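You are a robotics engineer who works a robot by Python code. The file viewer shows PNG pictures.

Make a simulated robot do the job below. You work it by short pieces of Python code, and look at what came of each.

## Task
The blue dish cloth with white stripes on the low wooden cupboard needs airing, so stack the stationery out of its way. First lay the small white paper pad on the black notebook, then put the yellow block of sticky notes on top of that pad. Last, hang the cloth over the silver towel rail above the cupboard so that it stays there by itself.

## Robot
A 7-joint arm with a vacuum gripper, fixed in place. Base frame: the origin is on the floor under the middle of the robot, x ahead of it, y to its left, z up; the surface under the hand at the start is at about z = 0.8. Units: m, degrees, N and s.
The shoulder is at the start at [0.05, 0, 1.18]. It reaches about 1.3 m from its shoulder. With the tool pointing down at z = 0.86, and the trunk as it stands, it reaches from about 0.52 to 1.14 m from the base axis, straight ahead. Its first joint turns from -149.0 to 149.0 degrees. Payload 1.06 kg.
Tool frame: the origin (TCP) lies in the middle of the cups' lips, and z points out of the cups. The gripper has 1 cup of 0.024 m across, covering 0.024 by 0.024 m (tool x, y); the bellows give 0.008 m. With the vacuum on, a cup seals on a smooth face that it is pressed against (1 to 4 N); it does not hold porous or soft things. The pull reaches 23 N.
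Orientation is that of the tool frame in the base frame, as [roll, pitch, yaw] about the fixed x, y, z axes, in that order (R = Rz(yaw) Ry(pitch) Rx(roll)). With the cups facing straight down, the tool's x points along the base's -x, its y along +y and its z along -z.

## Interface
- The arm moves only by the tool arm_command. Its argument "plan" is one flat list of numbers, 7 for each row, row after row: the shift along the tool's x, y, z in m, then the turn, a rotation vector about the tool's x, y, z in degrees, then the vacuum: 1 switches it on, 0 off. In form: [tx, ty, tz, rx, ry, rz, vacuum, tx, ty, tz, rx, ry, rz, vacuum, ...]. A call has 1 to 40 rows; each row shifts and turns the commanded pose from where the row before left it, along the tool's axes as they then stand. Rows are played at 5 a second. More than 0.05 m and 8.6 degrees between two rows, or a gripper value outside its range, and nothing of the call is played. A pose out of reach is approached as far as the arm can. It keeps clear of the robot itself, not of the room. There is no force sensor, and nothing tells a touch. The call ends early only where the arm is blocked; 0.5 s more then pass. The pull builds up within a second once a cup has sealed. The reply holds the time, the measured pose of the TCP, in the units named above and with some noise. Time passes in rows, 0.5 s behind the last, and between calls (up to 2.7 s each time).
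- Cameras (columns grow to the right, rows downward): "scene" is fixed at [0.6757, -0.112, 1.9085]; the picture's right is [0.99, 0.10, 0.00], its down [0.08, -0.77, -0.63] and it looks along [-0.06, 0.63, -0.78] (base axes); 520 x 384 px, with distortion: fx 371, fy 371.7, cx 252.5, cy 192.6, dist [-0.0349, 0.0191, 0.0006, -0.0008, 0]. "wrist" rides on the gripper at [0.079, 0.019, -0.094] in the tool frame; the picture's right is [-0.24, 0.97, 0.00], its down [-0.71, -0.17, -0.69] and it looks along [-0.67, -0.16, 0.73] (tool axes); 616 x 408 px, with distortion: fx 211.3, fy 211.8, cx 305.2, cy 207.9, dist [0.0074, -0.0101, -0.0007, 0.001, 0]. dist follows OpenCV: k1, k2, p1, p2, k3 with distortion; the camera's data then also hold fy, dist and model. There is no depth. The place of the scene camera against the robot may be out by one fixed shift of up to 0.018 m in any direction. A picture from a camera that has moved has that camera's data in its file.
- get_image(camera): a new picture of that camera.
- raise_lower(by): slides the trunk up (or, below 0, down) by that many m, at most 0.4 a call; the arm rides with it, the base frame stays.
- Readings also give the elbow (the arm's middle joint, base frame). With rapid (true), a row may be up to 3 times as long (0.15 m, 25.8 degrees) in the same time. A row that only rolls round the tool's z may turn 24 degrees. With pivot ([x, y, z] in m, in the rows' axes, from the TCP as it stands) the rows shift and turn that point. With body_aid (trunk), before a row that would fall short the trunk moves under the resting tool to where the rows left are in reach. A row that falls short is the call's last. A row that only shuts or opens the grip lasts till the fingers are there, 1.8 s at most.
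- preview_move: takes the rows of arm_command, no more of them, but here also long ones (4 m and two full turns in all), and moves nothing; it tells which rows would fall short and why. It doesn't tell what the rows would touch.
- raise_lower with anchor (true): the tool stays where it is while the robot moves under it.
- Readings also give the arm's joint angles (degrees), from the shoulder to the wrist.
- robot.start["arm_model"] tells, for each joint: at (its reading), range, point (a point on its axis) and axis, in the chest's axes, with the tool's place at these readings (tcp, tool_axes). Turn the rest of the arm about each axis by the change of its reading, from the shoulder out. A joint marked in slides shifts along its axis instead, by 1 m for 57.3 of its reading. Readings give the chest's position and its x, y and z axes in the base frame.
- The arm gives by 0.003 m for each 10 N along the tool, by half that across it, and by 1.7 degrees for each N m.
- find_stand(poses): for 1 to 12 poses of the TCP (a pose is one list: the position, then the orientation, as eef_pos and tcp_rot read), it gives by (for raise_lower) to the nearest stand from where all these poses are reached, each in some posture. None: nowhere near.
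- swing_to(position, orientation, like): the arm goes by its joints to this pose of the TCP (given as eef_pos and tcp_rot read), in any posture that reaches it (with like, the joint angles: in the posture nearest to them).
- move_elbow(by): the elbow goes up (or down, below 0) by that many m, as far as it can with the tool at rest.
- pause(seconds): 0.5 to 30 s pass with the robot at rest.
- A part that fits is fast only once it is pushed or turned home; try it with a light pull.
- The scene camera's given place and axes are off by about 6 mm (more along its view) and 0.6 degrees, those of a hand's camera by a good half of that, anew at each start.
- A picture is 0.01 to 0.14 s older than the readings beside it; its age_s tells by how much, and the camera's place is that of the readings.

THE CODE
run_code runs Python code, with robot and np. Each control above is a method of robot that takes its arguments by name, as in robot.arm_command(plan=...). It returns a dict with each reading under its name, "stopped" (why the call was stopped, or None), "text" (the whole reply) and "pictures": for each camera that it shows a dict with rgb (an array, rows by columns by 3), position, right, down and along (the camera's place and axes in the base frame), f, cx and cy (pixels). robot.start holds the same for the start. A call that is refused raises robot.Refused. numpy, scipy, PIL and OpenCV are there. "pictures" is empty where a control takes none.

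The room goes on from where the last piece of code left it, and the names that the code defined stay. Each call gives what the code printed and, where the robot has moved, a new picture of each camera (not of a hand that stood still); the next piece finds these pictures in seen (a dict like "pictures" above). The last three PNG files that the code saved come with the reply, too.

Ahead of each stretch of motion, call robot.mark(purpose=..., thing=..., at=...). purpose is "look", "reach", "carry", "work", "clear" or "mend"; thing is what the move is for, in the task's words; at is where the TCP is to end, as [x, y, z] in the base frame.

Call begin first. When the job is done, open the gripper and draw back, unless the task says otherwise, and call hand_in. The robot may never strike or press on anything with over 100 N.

Request:
begin()

```text
The code runs in /workdir/runs/start0.
t: 0.0
eef_pos: [0.5371, 0.771, 1.414]
tcp_rot: [-180.0, 0.0, 180.0]
joint angles: [-57.8, 115.0, 14.0, 16.2, 0.0, -115.0, 57.8]
elbow: [0.4868, 0.6961, 1.5628]
trunk travel left (down, up): [-0.675, 0.035]
chest position: [-0.0006, -0.0011, 1.1807]
chest axes: [[1.0, -0.0002, 0.0], [0.0002, 1.0, -0.0002], [0.0, 0.0002, 1.0]]
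at 0 s; pictures: scene, wrist
```

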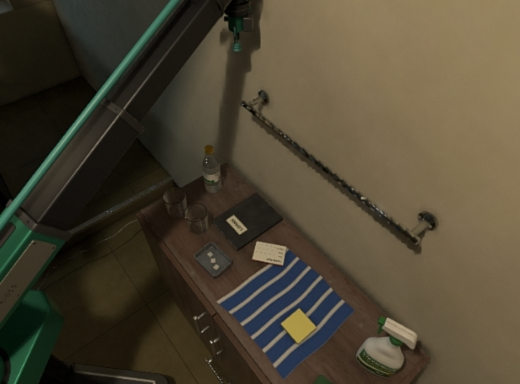

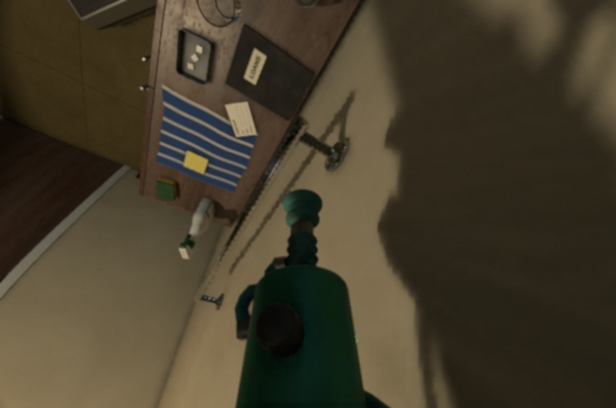

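```python
import numpy as np, cv2
from PIL import Image
s=robot.start
for k,v in s.items():
    if k!='pictures': print(k, v)
for c,p in s['pictures'].items():
    print(c,{k:v for k,v in p.items() if k!='rgb'})
def up(rgb,box,sc,name,gain=1.0):
    x0,y0,x1,y1=box
    im=np.clip(rgb[y0:y1,x0:x1].astype(float)*gain,0,255).astype(np.uint8)
    im=cv2.resize(im,None,fx=sc,fy=sc,interpolation=cv2.INTER_CUBIC)
    Image.fromarray(im).save(name)
sc0=s['pictures']['scene']; wr0=s['pictures']['wrist']
up(sc0['rgb'],(0,0,520,384),3,'a.png',1.5)
up(sc0['rgb'],(180,170,380,384),6,'b.png',1.5)
up(wr0['rgb'],(120,0,380,320),4,'c.png',1.5)
```

```text
stopped None
text t: 0.0
eef_pos: [0.5371, 0.771, 1.414]
tcp_rot: [-180.0, 0.0, 180.0]
joint angles: [-57.8, 115.0, 14.0, 16.2, 0.0, -115.0, 57.8]
elbow: [0.4868, 0.6961, 1.5628]
trunk travel left (down, up): [-0.675, 0.035]
chest position: [-0.0006, -0.0011, 1.1807]
chest axes: [[1.0, -0.0002, 0.0], [0.0002, 1.0, -0.0002], [0.0, 0.0002, 1.0]]
t 0.0
eef_pos [0.5371, 0.771, 1.414]
tcp_rot [-180.0, 0.0, 180.0]
joint angles [-57.8, 115.0, 14.0, 16.2, 0.0, -115.0, 57.8]
elbow [0.4868, 0.6961, 1.5628]
trunk travel left (down, up) [-0.675, 0.035]
chest position [-0.0006, -0.0011, 1.1807]
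chest axes [[1.0, -0.0002, 0.0], [0.0002, 1.0, -0.0002], [0.0, 0.0002, 1.0]]
arm_model {'at': [-57.75, 115.04, 13.97, 16.2, 0.0, -115.04, 57.76], 'range': [[-147.0, 147.0], [38.0, 138.0], [0.0, 18.0], [0.0, 18.0], [-164.0, 164.0], [-115.0, 115.0], [-172.0, 172.0]], 'point': [[0.05, -0.0002, -0.1299], [0.05, -0.0002, 0.0001], [0.342, 0.4625, 0.2557], [0.4883, 0.6944, 0.3839], [0.4883, 0.6944, 0.3839], [0.5367, 0.771, 0.4262], [0.5367, 0.771, 0.3612]], 'axis': [[0.0, 0.0002, -1.0], [0.8457, -0.5336, -0.0001], [0.4835, 0.7662, 0.4234], [0.4835, 0.7662, 0.4234], [0.4835, 0.7662, 0.4234], [0.8457, -0.5336, -0.0001], [0.0, 0.0002, -1.0]], 'slides': [False, False, True, True, False, False, False], 'tcp': [0.5367, 0.771, 0.2332], 'tool_axes': [[-1.0, 0.0002, 0.0], [0.0002, 1.0, 0.0002], [0.0, 0.0002, -1.0]]}
scene {'position': array([ 0.6757, -0.112 ,  1.9085]), 'right': array([0.9948, 0.1016, 0.    ]), 'down': array([ 0.0789, -0.7722, -0.6304]), 'along': array([-0.0641,  0.6272, -0.7763]), 'f': 371.0, 'cx': 252.5, 'cy': 192.6, 'fy': 371.7, 'dist': array([-0.0349,  0.0191,  0.0006, -0.0008,  0.    ]), 'model': 'radial', 'age_s': 0.038}
wrist {'position': array([0.4583, 0.7908, 1.5076]), 'right': array([ 2.345e-01,  9.721e-01, -3.000e-04]), 'down': array([ 0.7079, -0.1705,  0.6854]), 'along': array([ 0.6662, -0.1609, -0.7282]), 'f': 211.3, 'cx': 305.2, 'cy': 207.9, 'fy': 211.8, 'dist': array([ 0.0074, -0.0101, -0.0007,  0.001 ,  0.    ]), 'model': 'radial', 'age_s': 0.036}
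at 0 s; pictures: a.png, b.png, c.png
```

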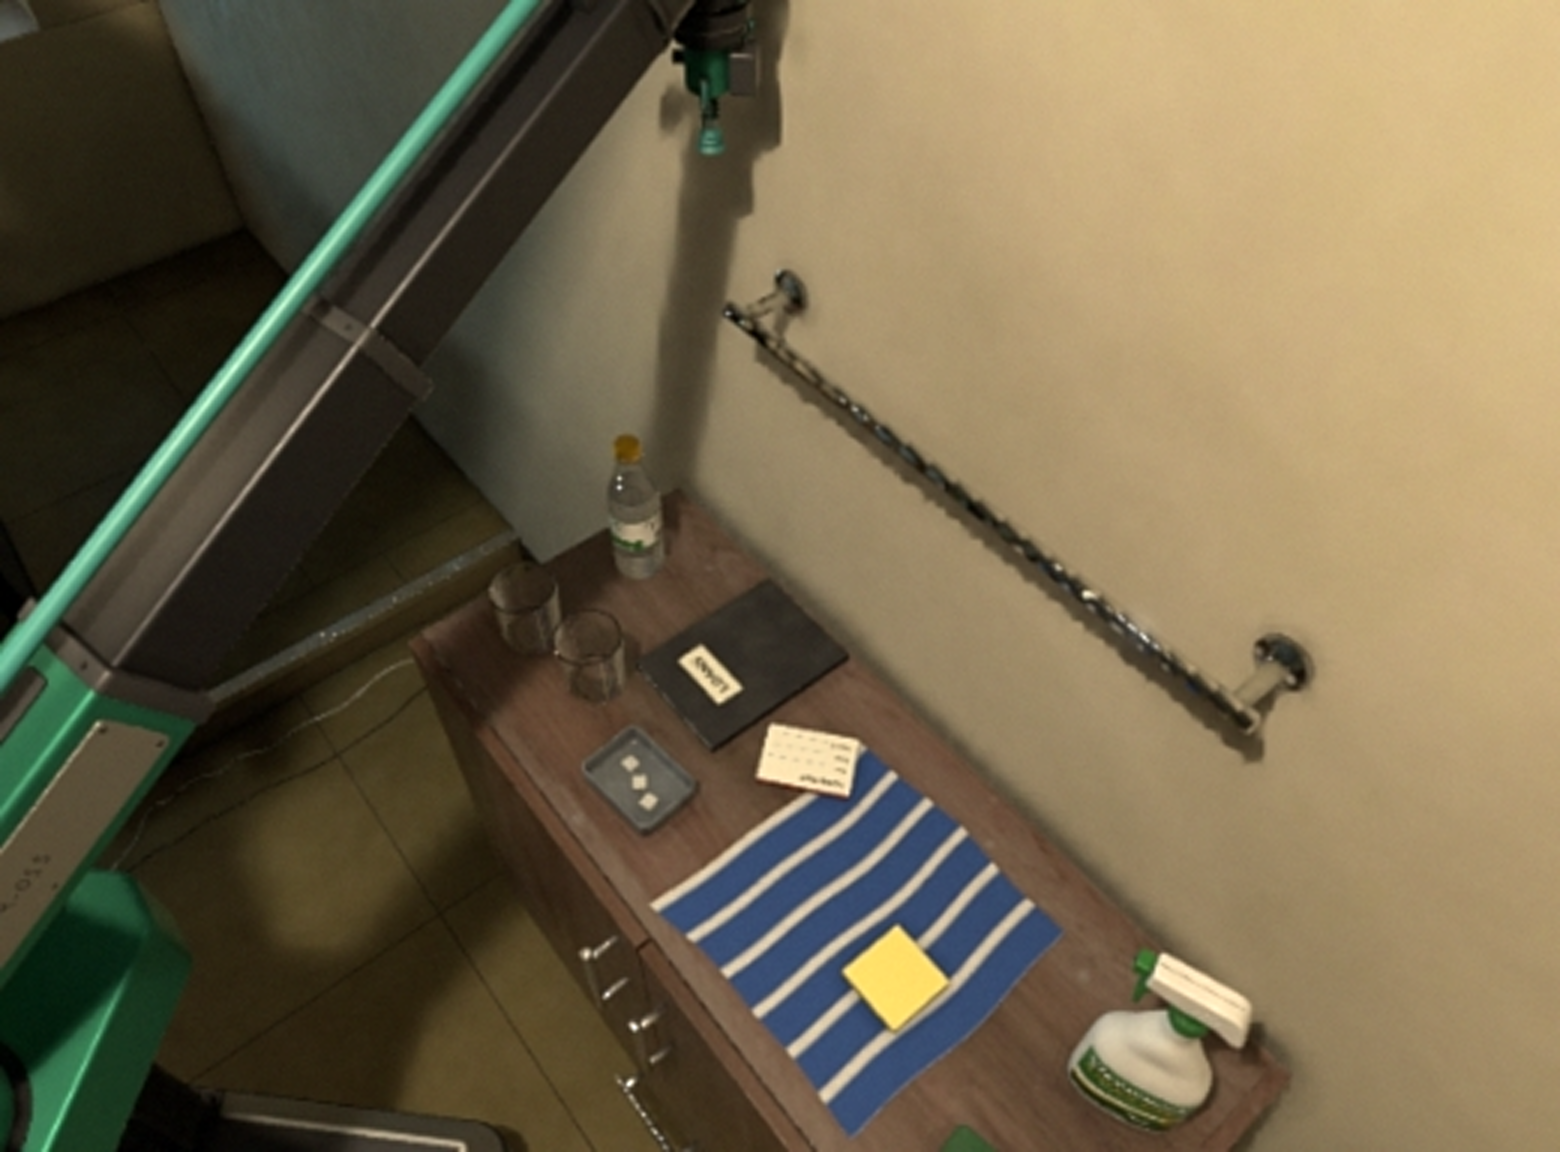

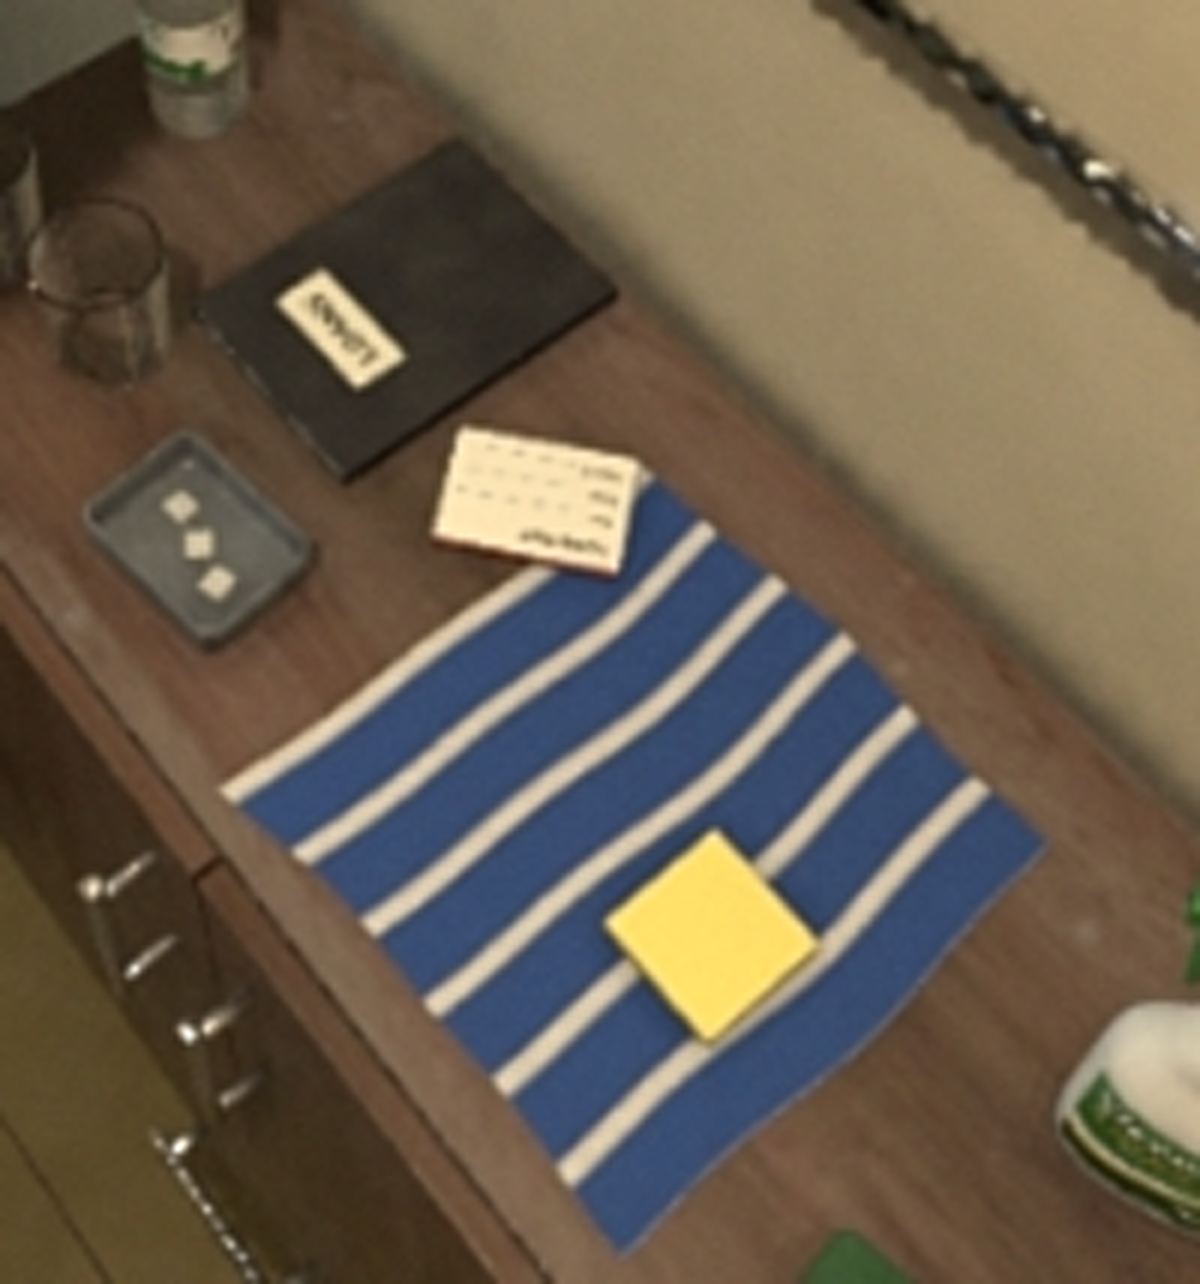

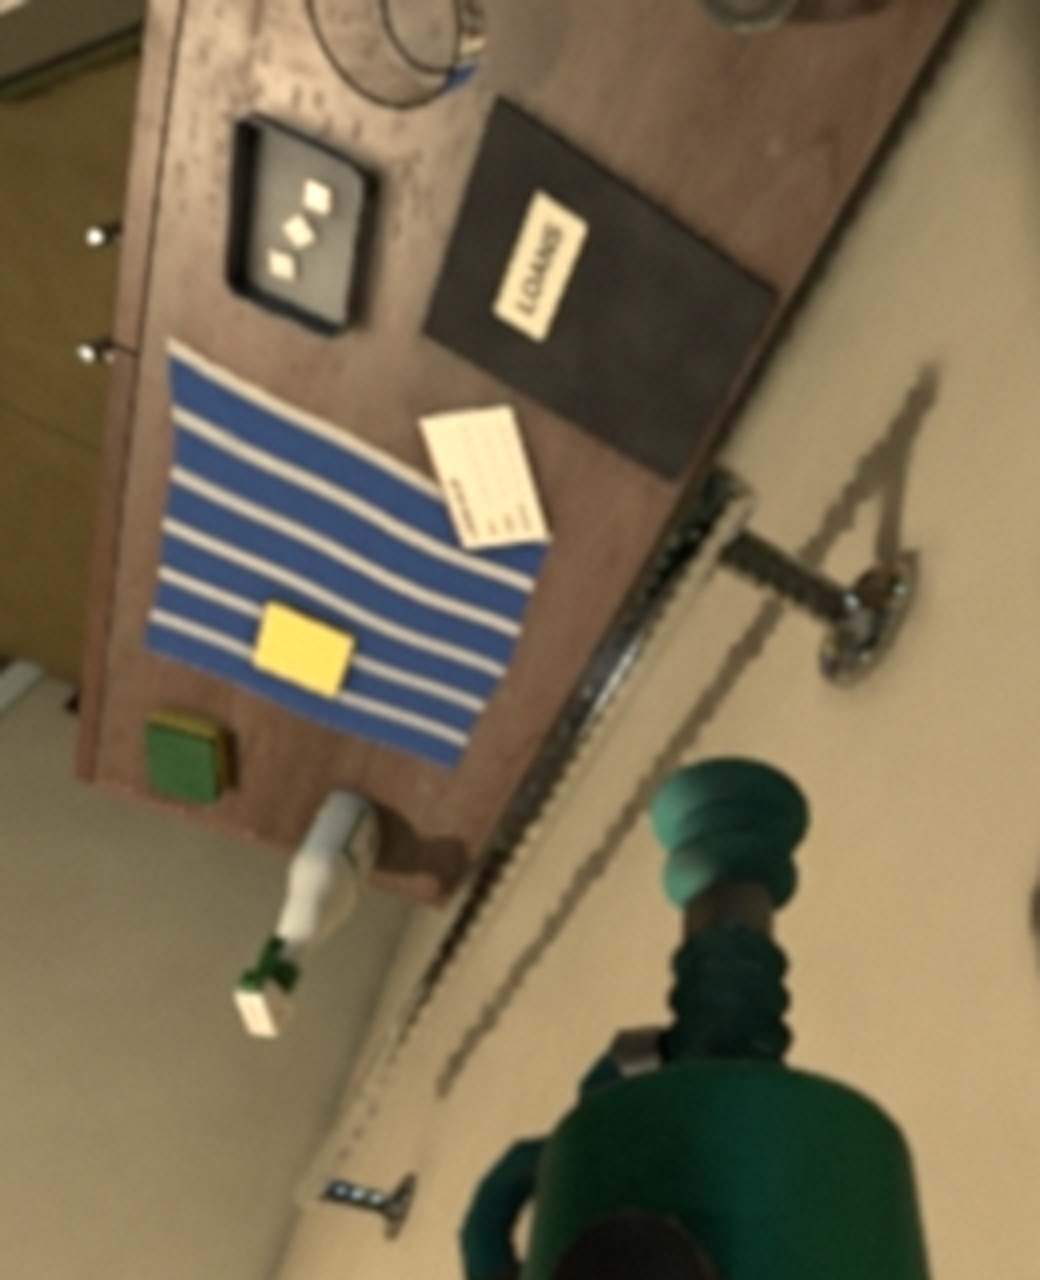

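```python
from scipy.spatial.transform import Rotation as Rot
def ray(p,uv):
    K=np.array([[p['f'],0,p['cx']],[0,p.get('fy',p['f']),p['cy']],[0,0,1]])
    n=cv2.undistortPoints(np.array([[uv]],float),K,np.array(p['dist']))[0,0]
    d=n[0]*np.array(p['right'])+n[1]*np.array(p['down'])+np.array(p['along'])
    return np.array(p['position']),d/np.linalg.norm(d)
def proj(p,X):
    X=np.atleast_2d(X).astype(float)
    R=np.array([p['right'],p['down'],p['along']]); 
    c=(X-np.array(p['position']))@R.T
    K=np.array([[p['f'],0,p['cx']],[0,p.get('fy',p['f']),p['cy']],[0,0,1]])
    return cv2.projectPoints(c,np.zeros(3),np.zeros(3),K,np.array(p['dist']))[0][:,0]
def tri(obs):
    A=np.zeros((3,3));b=np.zeros(3);rs=[]
    for p,uv in obs:
        o,d=ray(p,uv);M=np.eye(3)-np.outer(d,d);A+=M;b+=M@o;rs.append((o,M))
    X=np.linalg.solve(A,b)
    return X,[round(float(np.linalg.norm(M@(X-o))),4) for o,M in rs]
def onz(p,uv,z):
    o,d=ray(p,uv);return o+d*(z-o[2])/d[2]
B=lambda x,y:(180+(x+.5)/6-.5,170+(y+.5)/6-.5)
C=lambda x,y:(120+(x+.5)/4-.5,(y+.5)/4-.5)
A_=lambda x,y:((x+.5)/3-.5,(y+.5)/3-.5)
pts={'pad1':(B(463,426),C(512,405)),'pad2':(B(640,460),C(550,540)),'pad3':(B(617,572),C(467,549)),'pad4':(B(433,537),C(419,418)),
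'y1':(B(714,829),C(355,636)),'y2':(B(820,943),C(335,697)),'y3':(B(709,1043),C(252,661)),'y4':(B(605,924),C(272,601)),
'nb1':(B(456,141),C(778,294)),'nb2':(B(618,290),C(677,480)),'nb3':(B(346,474),C(423,331)),'nb4':(B(195,312),C(501,96)),
'lab1':(B(323,268),C(587,222)),'lab2':(B(406,354),C(543,341)),'lab3':(B(361,390),C(494,314)),'lab4':(B(277,300),C(540,190)),
'cl1':(B(220,793),C(168,339)),'cl2':(B(622,1254),C(146,647)),'cl3':(B(1047,846),C(457,770)),
'railL':(A_(728,311),C(728,480)),'postL':(A_(790,291),C(870,615)),'postR':(A_(1283,660),C(402,1205)),'railR':(A_(1255,725),C(305,1195)),
'cupb_R_back':(A_(1290,1072),C(442,908)),
'd1':(B(180,506),C(317,196)),'d2':(B(199,544),C(300,231)),'d3':(B(217,583),C(283,265)),
}
P={}
for k,(a,b) in pts.items():
    X,e=tri([(sc0,a),(wr0,b)]);P[k]=X;print(k,X.round(4),e)
print(proj(sc0,s['eef_pos']),A_(711,150))
print(proj(wr0,s['eef_pos']),C(730,800))
```

```text
pad1 [0.62   0.5684 0.8039] [0.001, 0.001]
pad2 [0.7249 0.5556 0.8061] [0.0011, 0.0011]
pad3 [0.7155 0.4828 0.8066] [0.0011, 0.0011]
pad4 [0.6108 0.4942 0.8054] [0.0004, 0.0004]
y1 [0.7712 0.3418 0.8045] [0.0005, 0.0005]
y2 [0.8254 0.2878 0.8074] [0.0002, 0.0002]
y3 [0.7711 0.2336 0.8077] [0.0007, 0.0007]
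y4 [0.7198 0.2878 0.8051] [0.001, 0.001]
nb1 [0.5963 0.7834 0.7989] [0.0002, 0.0002]
nb2 [0.7051 0.6757 0.801 ] [0.0003, 0.0003]
nb3 [0.5572 0.5275 0.8084] [0.001, 0.001]
nb4 [0.4507 0.6353 0.7986] [0.0013, 0.0013]
lab1 [0.5247 0.6672 0.8099] [0.0016, 0.0016]
lab2 [0.5829 0.6104 0.8105] [0.0003, 0.0003]
lab3 [0.5591 0.583  0.8102] [0.0008, 0.0008]
lab4 [0.5006 0.6426 0.808 ] [0.001, 0.001]
cl1 [0.5167 0.3372 0.8006] [0.0003, 0.0003]
cl2 [0.736  0.1381 0.7999] [0.0006, 0.0006]
cl3 [0.9453 0.3547 0.7948] [0.0017, 0.0017]
railL [0.5569 0.762  1.235 ] [0.0003, 0.0003]
postL [0.6143 0.7995 1.2354] [0.0004, 0.0004]
postR [1.0149 0.3941 1.2373] [0.0011, 0.0011]
railR [0.9831 0.3338 1.2379] [0.0004, 0.0004]
cupb_R_back [1.1491 0.2348 0.7959] [0.0021, 0.0021]
d1 [0.4676 0.4972 0.8092] [0.0005, 0.0005]
d2 [0.4821 0.4749 0.8087] [0.0006, 0.0006]
d3 [0.4963 0.4521 0.809 ] [0.0003, 0.0003]
[[233.67922165  43.84789508]] (236.66666666666666, 49.666666666666664)
[[303.93615027 199.35656009]] (302.125, 199.625)
at 0 s; pictures: none, as the robot has not moved
```

```python
import time
from scipy.spatial.transform import Slerp
from scipy.interpolate import CubicSpline, PchipInterpolator
U=np.array([1,-1,0])/2**.5; N=np.array([1,1,0])/2**.5; Z=np.array([0,0,1.])
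un=lambda X:np.array([X@U,X@N,X[2]]).round(4)
W=lambda u,n,z:u*U+n*N+z*Z
for k in P: print(k,un(P[k]))
for k,uv,z in [('glass1 base',A_(597,680),.8),('glass2 base',A_(533,630),.8),('bottle base',A_(640,560),.8),('spray',A_(1140,1095),.8),('front L',A_(410,645),.8),('back L',A_(680,490),.8),('front mid',A_(640,947),.8),('front r',A_(797,1150),.8),('sponge',A_(965,1130),.83)]:
    X=onz(sc0,uv,z);print(k,X.round(3),un(X))
for z in (.88,.9,.92): print(z,onz(sc0,A_(590,641),z).round(3),onz(sc0,A_(524,590),z).round(3))
print(un(onz(wr0,C(78,775),.8)),un(onz(wr0,C(145,10),.8)),un(onz(wr0,C(185,760),.83)))
def down(yaw): return Rot.from_euler('xyz',[180,0,yaw],degrees=True)
cmd={'p':np.array(s['eef_pos']),'R':down(180)}
def path(wps,step=0.035,rstep=6.5,ease=True,start=None):
    # wps: list of (pos,Rot); smooth path through them -> list of poses
    st=start or (cmd['p'],cmd['R'])
    ps=np.array([st[0]]+[np.array(w[0],float) for w in wps]); Rs=Rot.concatenate([st[1]]+[w[1] for w in wps])
    d=[max(np.linalg.norm(ps[i+1]-ps[i])/step,np.degrees((Rs[i].inv()*Rs[i+1]).magnitude())/rstep,1e-3) for i in range(len(ps)-1)]
    t=np.r_[0,np.cumsum(d)]
    f=PchipInterpolator(t,ps); sl=Slerp(t,Rs)
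    n=int(np.ceil(t[-1]))+(2 if ease else 0)
    w=np.ones(n)
    if ease and n>=4: w[0]=w[-1]=.35; w[1]=w[-2]=.75
    tt=np.clip(np.cumsum(w)/w.sum()*t[-1],0,t[-1])
    return [(f(x),sl(x)) for x in tt]
def rows(poses,vac,start=None):
    p,R=start or (cmd['p'],cmd['R']); out=[]
    for i,(q,S) in enumerate(poses):
        v=vac[i] if hasattr(vac,'__len__') else vac
        out+=list(R.inv().apply(q-p))+list(np.degrees((R.inv()*S).as_rotvec()))+[v]
        p,R=q,S
    return [float(x) for x in out]
last={}
def go(poses,vac,**kw):
    for i in range(0,len(poses),40):
        ch=poses[i:i+40]; v=vac[i:i+40] if hasattr(vac,'__len__') else vac
        r=robot.arm_command(plan=rows(ch,v),**kw); last['r']=r
        cmd['p'],cmd['R']=np.array(ch[-1][0]),ch[-1][1]
        Rm=Rot.from_euler('xyz',r['tcp_rot'],degrees=True)
        print('t',r['t'],'stopped',r['stopped'],'pos',r['eef_pos'],'err',(np.array(r['eef_pos'])-cmd['p']).round(4),'rot err',round(np.degrees((Rm.inv()*cmd['R']).magnitude()),2),'q',r['joint angles'])
        if r['stopped']: print(r['text']); break
    return r
p1=path([((0.555,0.60,1.385),down(190)),((0.615,0.505,1.17),down(205)),((0.655,0.515,0.93),down(215))])
for q,S in p1: print(q.round(3),un(q))
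print(robot.preview_move(plan=rows(p1,0))['text'])
```

```text
pad1 [0.0365 0.8404 0.8039]
pad2 [0.1197 0.9055 0.8061]
pad3 [0.1645 0.8473 0.8066]
pad4 [0.0824 0.7814 0.8054]
y1 [0.3036 0.7871 0.8045]
y2 [0.3802 0.7871 0.8074]
y3 [0.38   0.7105 0.8077]
y4 [0.3055 0.7125 0.8051]
nb1 [-0.1323  0.9756  0.7989]
nb2 [0.0208 0.9764 0.801 ]
nb3 [0.021  0.767  0.8084]
nb4 [-0.1305  0.7679  0.7986]
lab1 [-0.1008  0.8428  0.8099]
lab2 [-0.0195  0.8438  0.8105]
lab3 [-0.0169  0.8075  0.8102]
lab4 [-0.1004  0.8083  0.808 ]
cl1 [0.1269 0.6038 0.8006]
cl2 [0.4228 0.6181 0.7999]
cl3 [0.4176 0.9192 0.7948]
railL [-0.145   0.9327  1.235 ]
postL [-0.131   0.9997  1.2354]
postR [0.4389 0.9963 1.2373]
railR [0.4591 0.9312 1.2379]
cupb_R_back [0.6465 0.9786 0.7959]
d1 [-0.0209  0.6822  0.8092]
d2 [0.0051 0.6767 0.8087]
d3 [0.0313 0.6706 0.809 ]
glass1 base [0.408 0.609 0.8  ] [-0.1424  0.7192  0.8   ]
glass2 base [0.315 0.674 0.8  ] [-0.2542  0.6993  0.8   ]
bottle base [0.428 0.799 0.8  ] [-0.2628  0.8675  0.8   ]
spray [1.004 0.2   0.8  ] [0.5685 0.8517 0.8   ]
front L [0.169 0.636 0.8  ] [-0.3302  0.5697  0.8   ]
back L [0.461 0.929 0.8  ] [-0.3305  0.9826  0.8   ]
front mid [0.514 0.294 0.8  ] [0.1554 0.5708 0.8   ]
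front r [0.687 0.122 0.8  ] [0.3998 0.5721 0.8   ]
sponge [0.835 0.147 0.83 ] [0.487  0.6945 0.83  ]
0.88 [0.409 0.609 0.88 ] [0.317 0.674 0.88 ]
0.9 [0.414 0.595 0.9  ] [0.324 0.659 0.9  ]
0.92 [0.419 0.581 0.92 ] [0.331 0.643 0.92 ]
[0.6354 0.5725 0.8   ] [-0.0589  0.5667  0.8   ] [0.5188 0.6781 0.83  ]
[0.538 0.756 1.414] [-0.1546  0.915   1.4138]
[0.539 0.726 1.412] [-0.1317  0.8944  1.4122]
[0.542 0.687 1.408] [-0.1022  0.8692  1.4079]
[0.546 0.652 1.402] [-0.075   0.8473  1.4016]
[0.55  0.623 1.394] [-0.051   0.8294  1.3937]
[0.555 0.599 1.385] [-0.0313  0.8164  1.3847]
[0.561 0.58  1.37 ] [-0.013   0.8068  1.3697]
[0.569 0.561 1.346] [0.0061 0.7989 1.3456]
[0.578 0.543 1.315] [0.0251 0.793  1.3147]
[0.588 0.528 1.279] [0.0428 0.7892 1.2794]
[0.598 0.516 1.242] [0.0582 0.7876 1.242 ]
[0.607 0.508 1.205] [0.0702 0.7885 1.205 ]
[0.615 0.505 1.171] [0.0777 0.7919 1.1707]
[0.622 0.505 1.138] [0.0824 0.7966 1.1383]
[0.628 0.505 1.105] [0.0868 0.8013 1.1054]
[0.634 0.506 1.072] [0.0907 0.8059 1.072 ]
[0.64  0.507 1.038] [0.094  0.8107 1.0381]
[0.645 0.508 1.004] [0.0966 0.8157 1.0038]
[0.65  0.511 0.969] [0.0983 0.821  0.9689]
[0.653 0.514 0.942] [0.0989 0.8253 0.9424]
[0.655 0.515 0.93 ] [0.099  0.8273 0.93  ]
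would fall short: row 4 (row 4: joint 6 at its end (1 is at the shoulder); short by 0.026 m and 2.0 degrees; another posture of the arm reaches the last pose; with body_aid the robot looks for a place from which the rows are in reach)
at 0 s; pictures: scene, wrist
```

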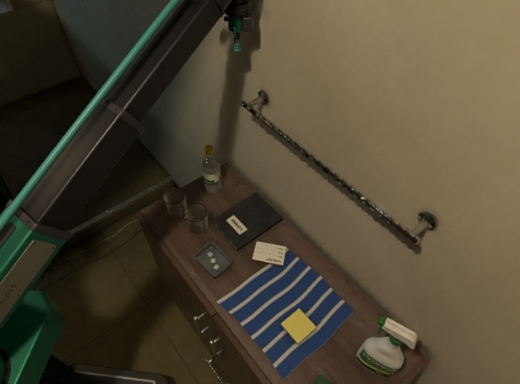

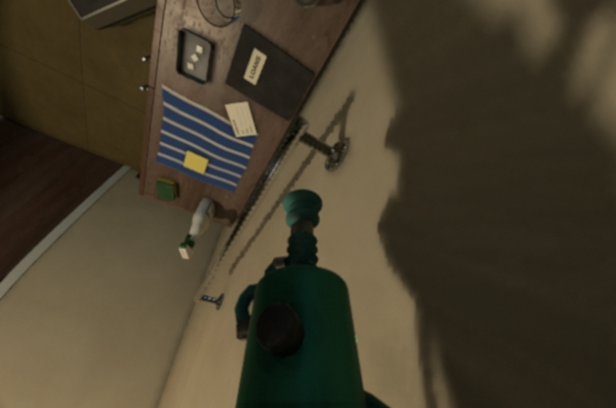

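```python
p1=path([((0.56,0.625,1.335),down(190)),((0.61,0.515,1.17),down(203)),((0.658,0.517,0.91),down(215))])
pv=robot.preview_move(plan=rows(p1,0))['text'];print(pv)
if 'would fall short' not in pv:
    robot.mark(purpose='reach',thing='small white paper pad',at=[0.668,0.525,0.806])
    r=go(p1,0)
```

```text
every row is in reach
t 4.7 stopped None pos [0.6571, 0.5186, 0.9068] err [-0.0009  0.0016 -0.0032] rot err 0.1 q [-40.5, 84.3, 8.3, 10.2, -0.1, -84.3, 5.6]
at 5 s; pictures: scene, wrist
```

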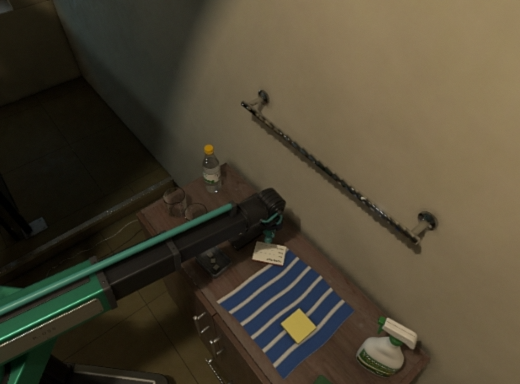

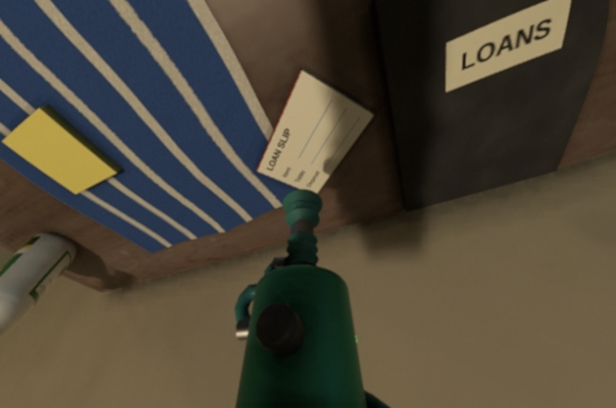

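```python
wr1=seen['wrist'];sc1=seen['scene']
print({k:v for k,v in wr1.items() if k!='rgb'})
up(wr1['rgb'],(240,50,400,210),7,'a.png',1.4)
up(wr1['rgb'],(0,80,160,220),7,'b.png',1.4)
up(wr1['rgb'],(360,0,616,230),5,'c.png',1.8)
```

```text
{'position': array([0.5811, 0.489 , 1.0007]), 'right': array([-0.3648,  0.931 , -0.0038]), 'down': array([0.6774, 0.2683, 0.685 ]), 'along': array([ 0.6387,  0.2473, -0.7286]), 'f': 211.3, 'cx': 305.2, 'cy': 207.9, 'fy': 211.8, 'dist': array([ 0.0074, -0.0101, -0.0007,  0.001 ,  0.    ]), 'model': 'radial', 'age_s': 0.048}
at 5 s; pictures: a.png, b.png, c.png
```

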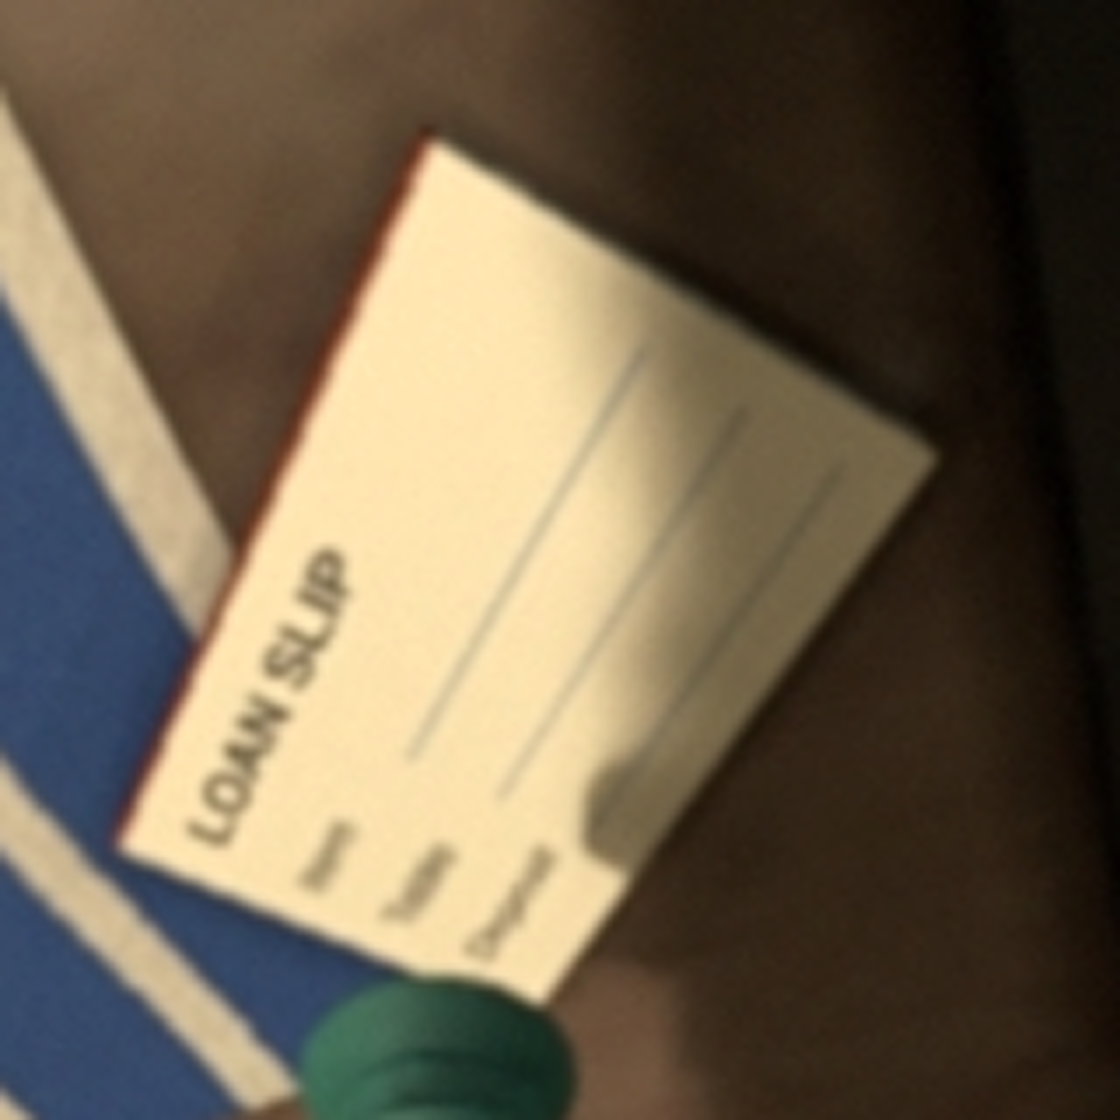

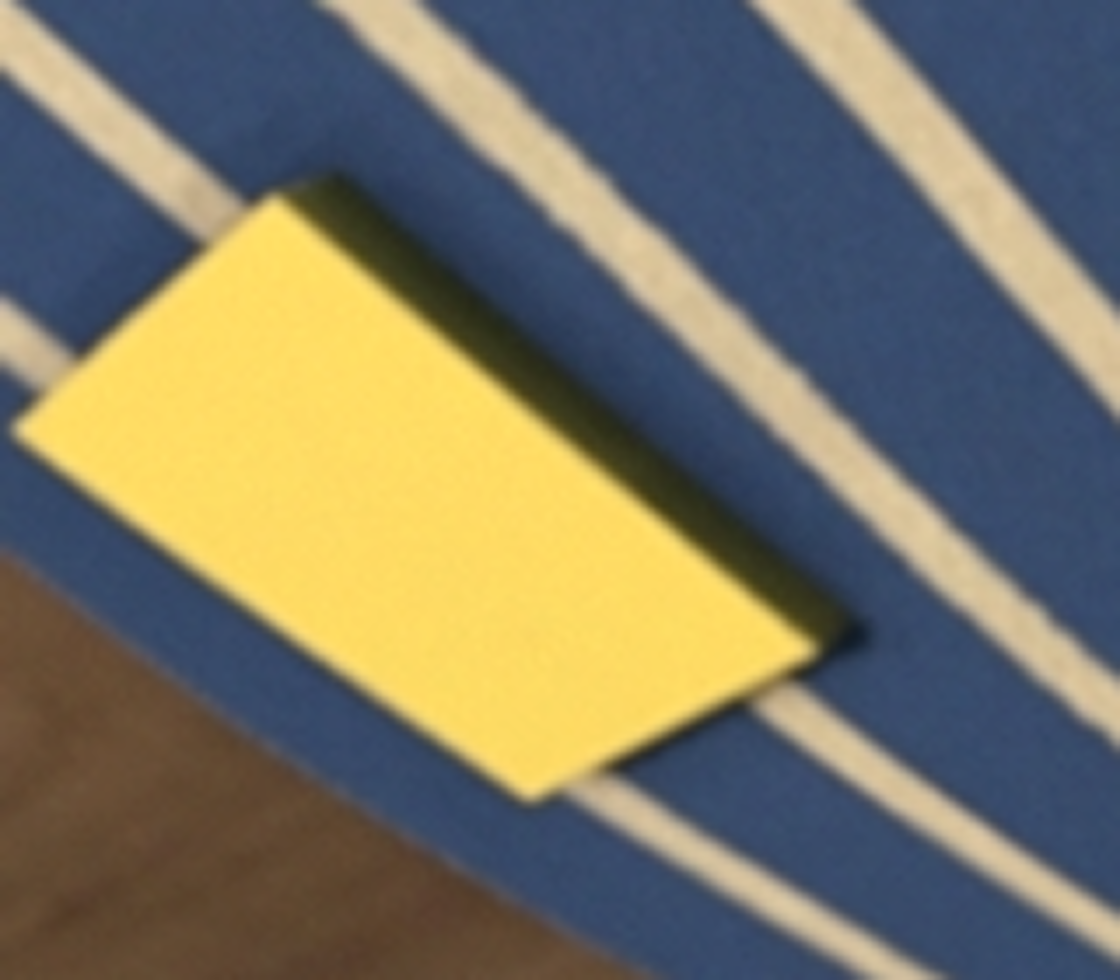

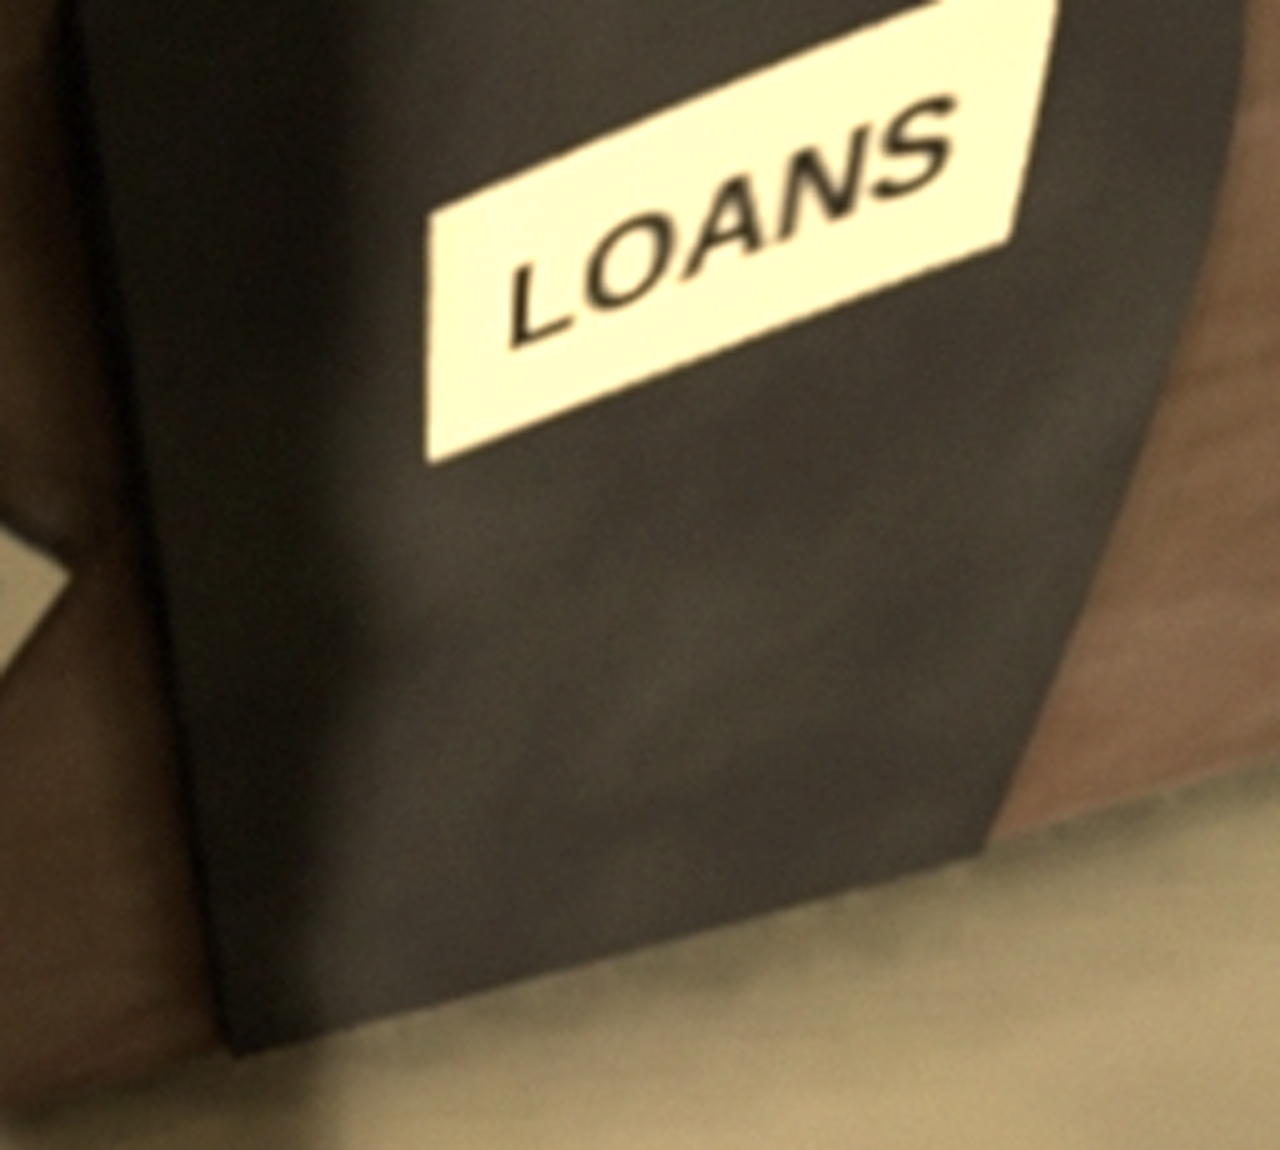

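```python
def M(x0,y0,k): return lambda x,y:(x0+(x+.5)/k-.5,y0+(y+.5)/k-.5)
a=M(240,50,7);b=M(0,80,7);c=M(360,0,5)
o1={'pad1':a(940,456),'pad3':a(117,850),'pad4':a(432,137),'pad2':a(541,1010),'y4':b(277,193),'y1':b(823,651),'y2':b(530,805),'y3':b(9,430),
'lab3':c(430,214),'lab2':c(428,466),'lab1':c(1010,239),'nb2':c(240,1057),'nb1':c(984,850)}
for k,v in o1.items():
    X,e=tri([(sc0,pts[k][0]),(wr0,pts[k][1]),(wr1,v)]);X2,e2=tri([(wr0,pts[k][1]),(wr1,v)]);print(k,X.round(4),e,X2.round(4),e2)
for z in (.803,.806,.809):
    q=[onz(wr1,o1[k],z) for k in ('pad1','pad2','pad3','pad4')]
    print(z,np.mean(q,0).round(4),[round(np.linalg.norm(q[i]-q[(i+1)%4]),4) for i in range(4)],np.degrees(np.arctan2(*(q[2]-q[3])[[1,0]])))
    q=[onz(wr1,o1[k],z) for k in ('y1','y2','y3','y4')]
    print(z,np.mean(q,0).round(4),[round(np.linalg.norm(q[i]-q[(i+1)%4]),4) for i in range(4)],np.degrees(np.arctan2(*(q[0]-q[3])[[1,0]])))
X=onz(wr1,o1['y4'],.809);print(proj(wr1,[X,X-[0,0,.01]]),b(340,174))
```

```text
pad1 [0.621  0.5689 0.8058] [0.0011, 0.0023, 0.0027] [0.6205 0.5694 0.808 ] [0.0023, 0.0023]
pad3 [0.716  0.4838 0.8085] [0.0027, 0.0001, 0.0027] [0.7143 0.4859 0.8138] [0.0004, 0.0004]
pad4 [0.612  0.4956 0.8061] [0.0016, 0.0021, 0.0035] [0.6111 0.4974 0.8132] [0.0023, 0.0023]
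pad2 [0.7245 0.5569 0.8071] [0.0021, 0.0012, 0.0023] [0.7235 0.5579 0.8102] [0.0011, 0.0011]
y4 [0.7211 0.2886 0.8062] [0.0028, 0.0007, 0.0034] [0.718  0.2962 0.8147] [0.0014, 0.0014]
y1 [0.7724 0.3432 0.8072] [0.0022, 0.0026, 0.0043] [0.7631 0.3537 0.8216] [0.0009, 0.0009]
y2 [0.8265 0.2893 0.8086] [0.0024, 0.0016, 0.0039] [0.8213 0.2962 0.8161] [0.0019, 0.0019]
y3 [0.7729 0.235  0.8082] [0.0017, 0.0029, 0.0045] [0.7684 0.243  0.8158] [0.0032, 0.0032]
lab3 [0.5598 0.584  0.8121] [0.0017, 0.0019, 0.0029] [0.5596 0.5847 0.8147] [0.0021, 0.0021]
lab2 [0.584  0.6108 0.8116] [0.0011, 0.0016, 0.0026] [0.5843 0.6111 0.8122] [0.0021, 0.0021]
lab1 [0.5263 0.6678 0.8102] [0.0003, 0.0033, 0.0036] [0.5264 0.6679 0.8104] [0.0034, 0.0034]
nb2 [0.7053 0.6753 0.806 ] [0.0024, 0.0024, 0.0032] [0.7047 0.6761 0.8082] [0.0023, 0.0023]
nb1 [0.5968 0.7823 0.8058] [0.0035, 0.0021, 0.0036] [0.5968 0.7836 0.8079] [0.0021, 0.0021]
0.803 [0.6723 0.529  0.803 ] [np.float64(0.1042), np.float64(0.0754), np.float64(0.1079), np.float64(0.0741)] -6.722393160688638
0.803 [0.7824 0.2853 0.803 ] [np.float64(0.0793), np.float64(0.0782), np.float64(0.0788), np.float64(0.0776)] 45.37398527194591
0.806 [0.6709 0.5284 0.806 ] [np.float64(0.1026), np.float64(0.0742), np.float64(0.1063), np.float64(0.073)] -6.722393160688663
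0.806 [0.7793 0.2884 0.806 ] [np.float64(0.0781), np.float64(0.077), np.float64(0.0776), np.float64(0.0764)] 45.37398527194588
0.809 [0.6695 0.5278 0.809 ] [np.float64(0.101), np.float64(0.0731), np.float64(0.1046), np.float64(0.0718)] -6.722393160688628
0.809 [0.7763 0.2915 0.809 ] [np.float64(0.0769), np.float64(0.0758), np.float64(0.0764), np.float64(0.0752)] 45.3739852719459
[[ 39.17090749 107.09683957]
 [ 48.58024505 103.12905806]] (48.142857142857146, 104.42857142857143)
at 5 s; pictures: none, as the robot has not moved
```

```python
robot.mark(purpose='reach',thing='small white paper pad',at=[0.670,0.527,0.803])
p=path([((0.669,0.526,0.84),down(215)),((0.670,0.527,0.815),down(215))],step=.03)
p+=[(np.array([.670,.527,z]),down(215)) for z in (.809,.805,.803,.803,.803)]
r=go(p,[0]*(len(p)-5)+[1]*5)
w=robot.get_image(camera='wrist')['pictures']['wrist'];up(w['rgb'],(180,80,440,320),4,'a.png',1.5)
```

```text
t 7.0 stopped None pos [0.6687, 0.528, 0.8062] err [-0.0013  0.001   0.0032] rot err 0.14 q [-40.5, 77.5, 9.2, 11.0, -0.1, -77.5, 5.6]
at 7 s; pictures: scene, wrist, a.png
```

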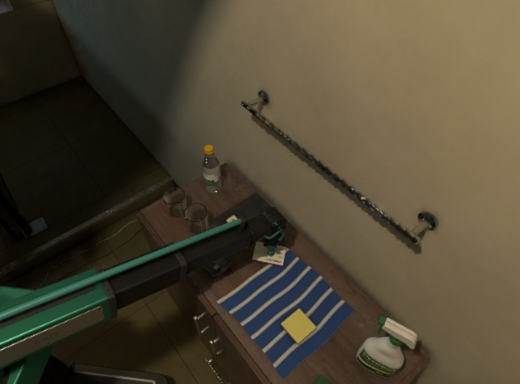

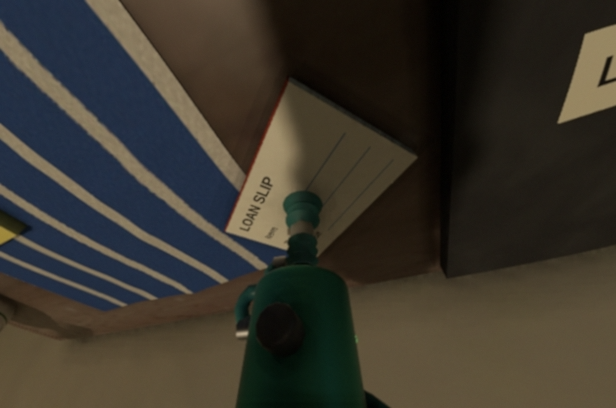

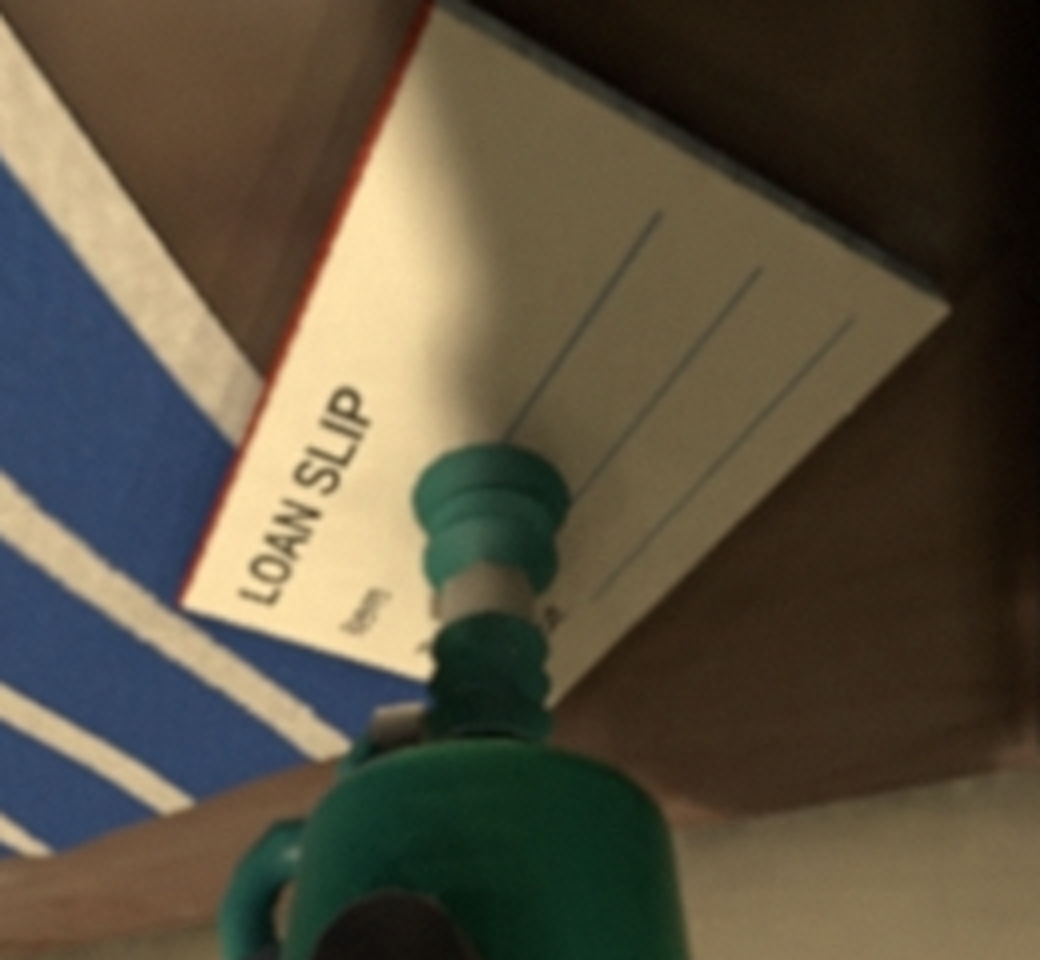

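```python
wr2=w
a=M(180,80,4)
o2={'pad1':a(950,310),'pad3':a(184,604),'pad4':(291.0,79.0)}
for k in o2: print(k,*tri([(wr1,o1[k]),(wr2,o2[k])]))
a1=M(240,50,7)
for u1,u2 in [(a1(645,345),a(661,212)),(a1(745,406),a(762,268)),(a1(845,461),a(853,319))]:
    print(*tri([(wr1,u1),(wr2,u2)]))
print(wr2['position'], r['text'])
up(wr2['rgb'],(400,0,616,300),4,'a.png',2.5)
```

```text
pad1 [0.62462309 0.57143662 0.80321881] [0.0007, 0.0007]
pad3 [0.72358926 0.48567247 0.80135174] [0.0002, 0.0002]
pad4 [0.61607876 0.49884126 0.79969504] [0.0006, 0.0006]
[0.62508221 0.52879078 0.80861365] [0.0005, 0.0005]
[0.62730587 0.54388768 0.80689034] [0.0005, 0.0005]
[0.6292146  0.55933116 0.80552923] [0.0009, 0.0009]
[0.5938 0.4973 0.9008] t: 7.0
eef_pos: [0.6687, 0.528, 0.8062]
tcp_rot: [-180.0, 0.1, -145.1]
joint angles: [-40.5, 77.5, 9.2, 11.0, -0.1, -77.5, 5.6]
elbow: [0.5962, 0.4651, 1.0213]
joints allow a turn about the tool's z of: [160.0, -170.0]
trunk travel left (down, up): [-0.675, 0.035]
chest position: [-0.0006, -0.0006, 1.1799]
chest axes: [[1.0, 0.0002, 0.0007], [-0.0002, 1.0, 0.0004], [-0.0007, -0.0004, 1.0]]
at 7 s; pictures: a.png
```

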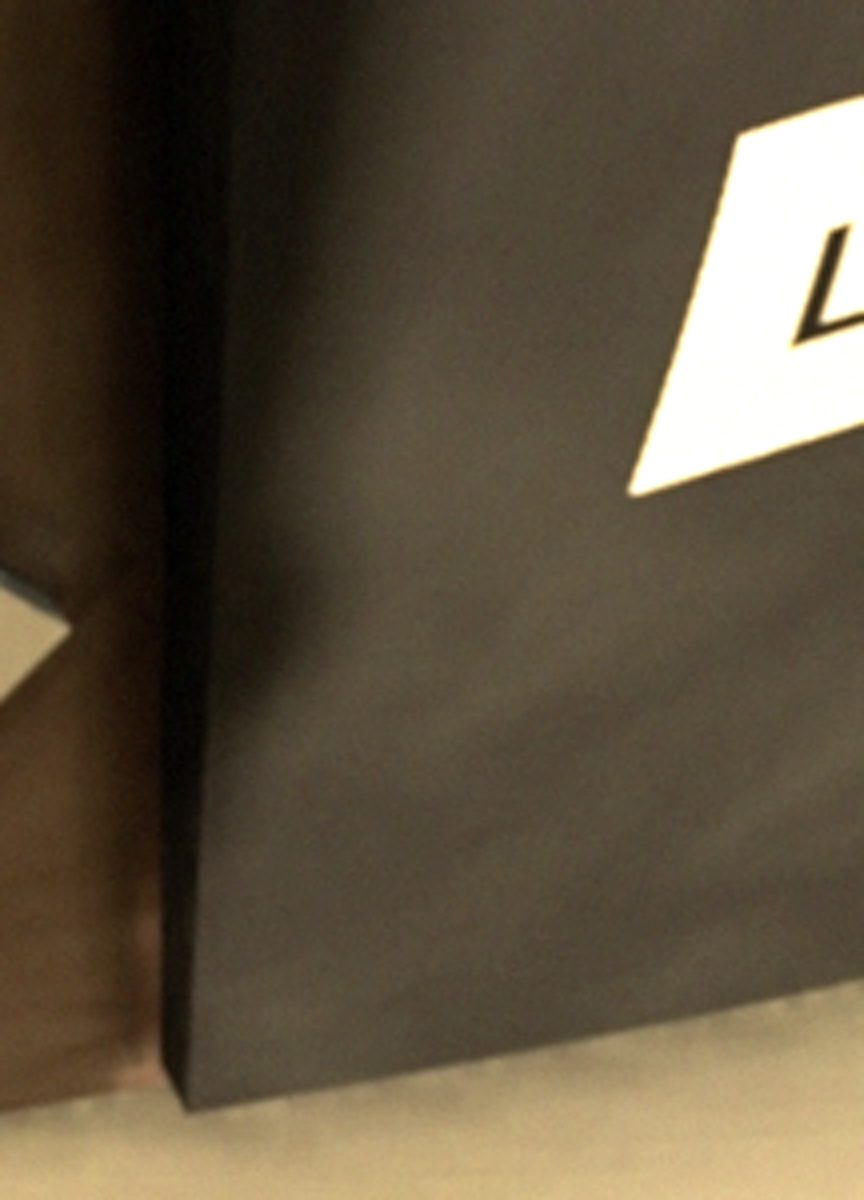

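```python
for z in (.800,.803,.806,.809):
    q={k:onz(wr2,o2[k],z) for k in o2}
    print(z,np.linalg.norm(q['pad1']-q['pad4']).round(4),np.linalg.norm(q['pad3']-q['pad4']).round(4),((q['pad1']+q['pad3'])/2).round(4))
c=M(400,0,4)
for k,uv in [('lab3',c(738,134)),('lab2',c(628,497)),('nb2',c(188,1112))]:
    print(k,*tri([(wr1,o1[k]),(wr2,uv)]),*tri([(sc0,pts[k][0]),(wr0,pts[k][1]),(wr1,o1[k]),(wr2,uv)]))
X=onz(wr2,c(188,1112),.81);print(proj(wr2,[X,X-[0,0,.01]]),c(161,1058))
im=np.hstack([x['rgb'][175:285,265:345] for x in (wr0,wr1,wr2)])
up(im,(0,0,240,110),6,'a.png',2)
```

```text
0.8 0.075 0.11 [0.6759 0.5297 0.8   ]
0.803 0.0728 0.1067 [0.6734 0.5287 0.803 ]
0.806 0.0705 0.1034 [0.671  0.5278 0.806 ]
0.809 0.0683 0.1001 [0.6686 0.5268 0.809 ]
lab3 [0.56139346 0.59001734 0.80641215] [0.0008, 0.0008] [0.56077875 0.58450095 0.81155226] [0.002, 0.003, 0.0023, 0.0031]
lab2 [0.58709704 0.6153618  0.80660613] [0.0006, 0.0006] [0.58502151 0.61091055 0.81073245] [0.0019, 0.0025, 0.0019, 0.0029]
nb2 [0.70942256 0.677457   0.80654829] [0.0011, 0.0011] [0.70585554 0.67452864 0.80728331] [0.0026, 0.0036, 0.0023, 0.0028]
[[446.63624016 277.65280661]
 [441.22770579 267.22617076]] (439.875, 264.125)
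at 7 s; pictures: a.png
```

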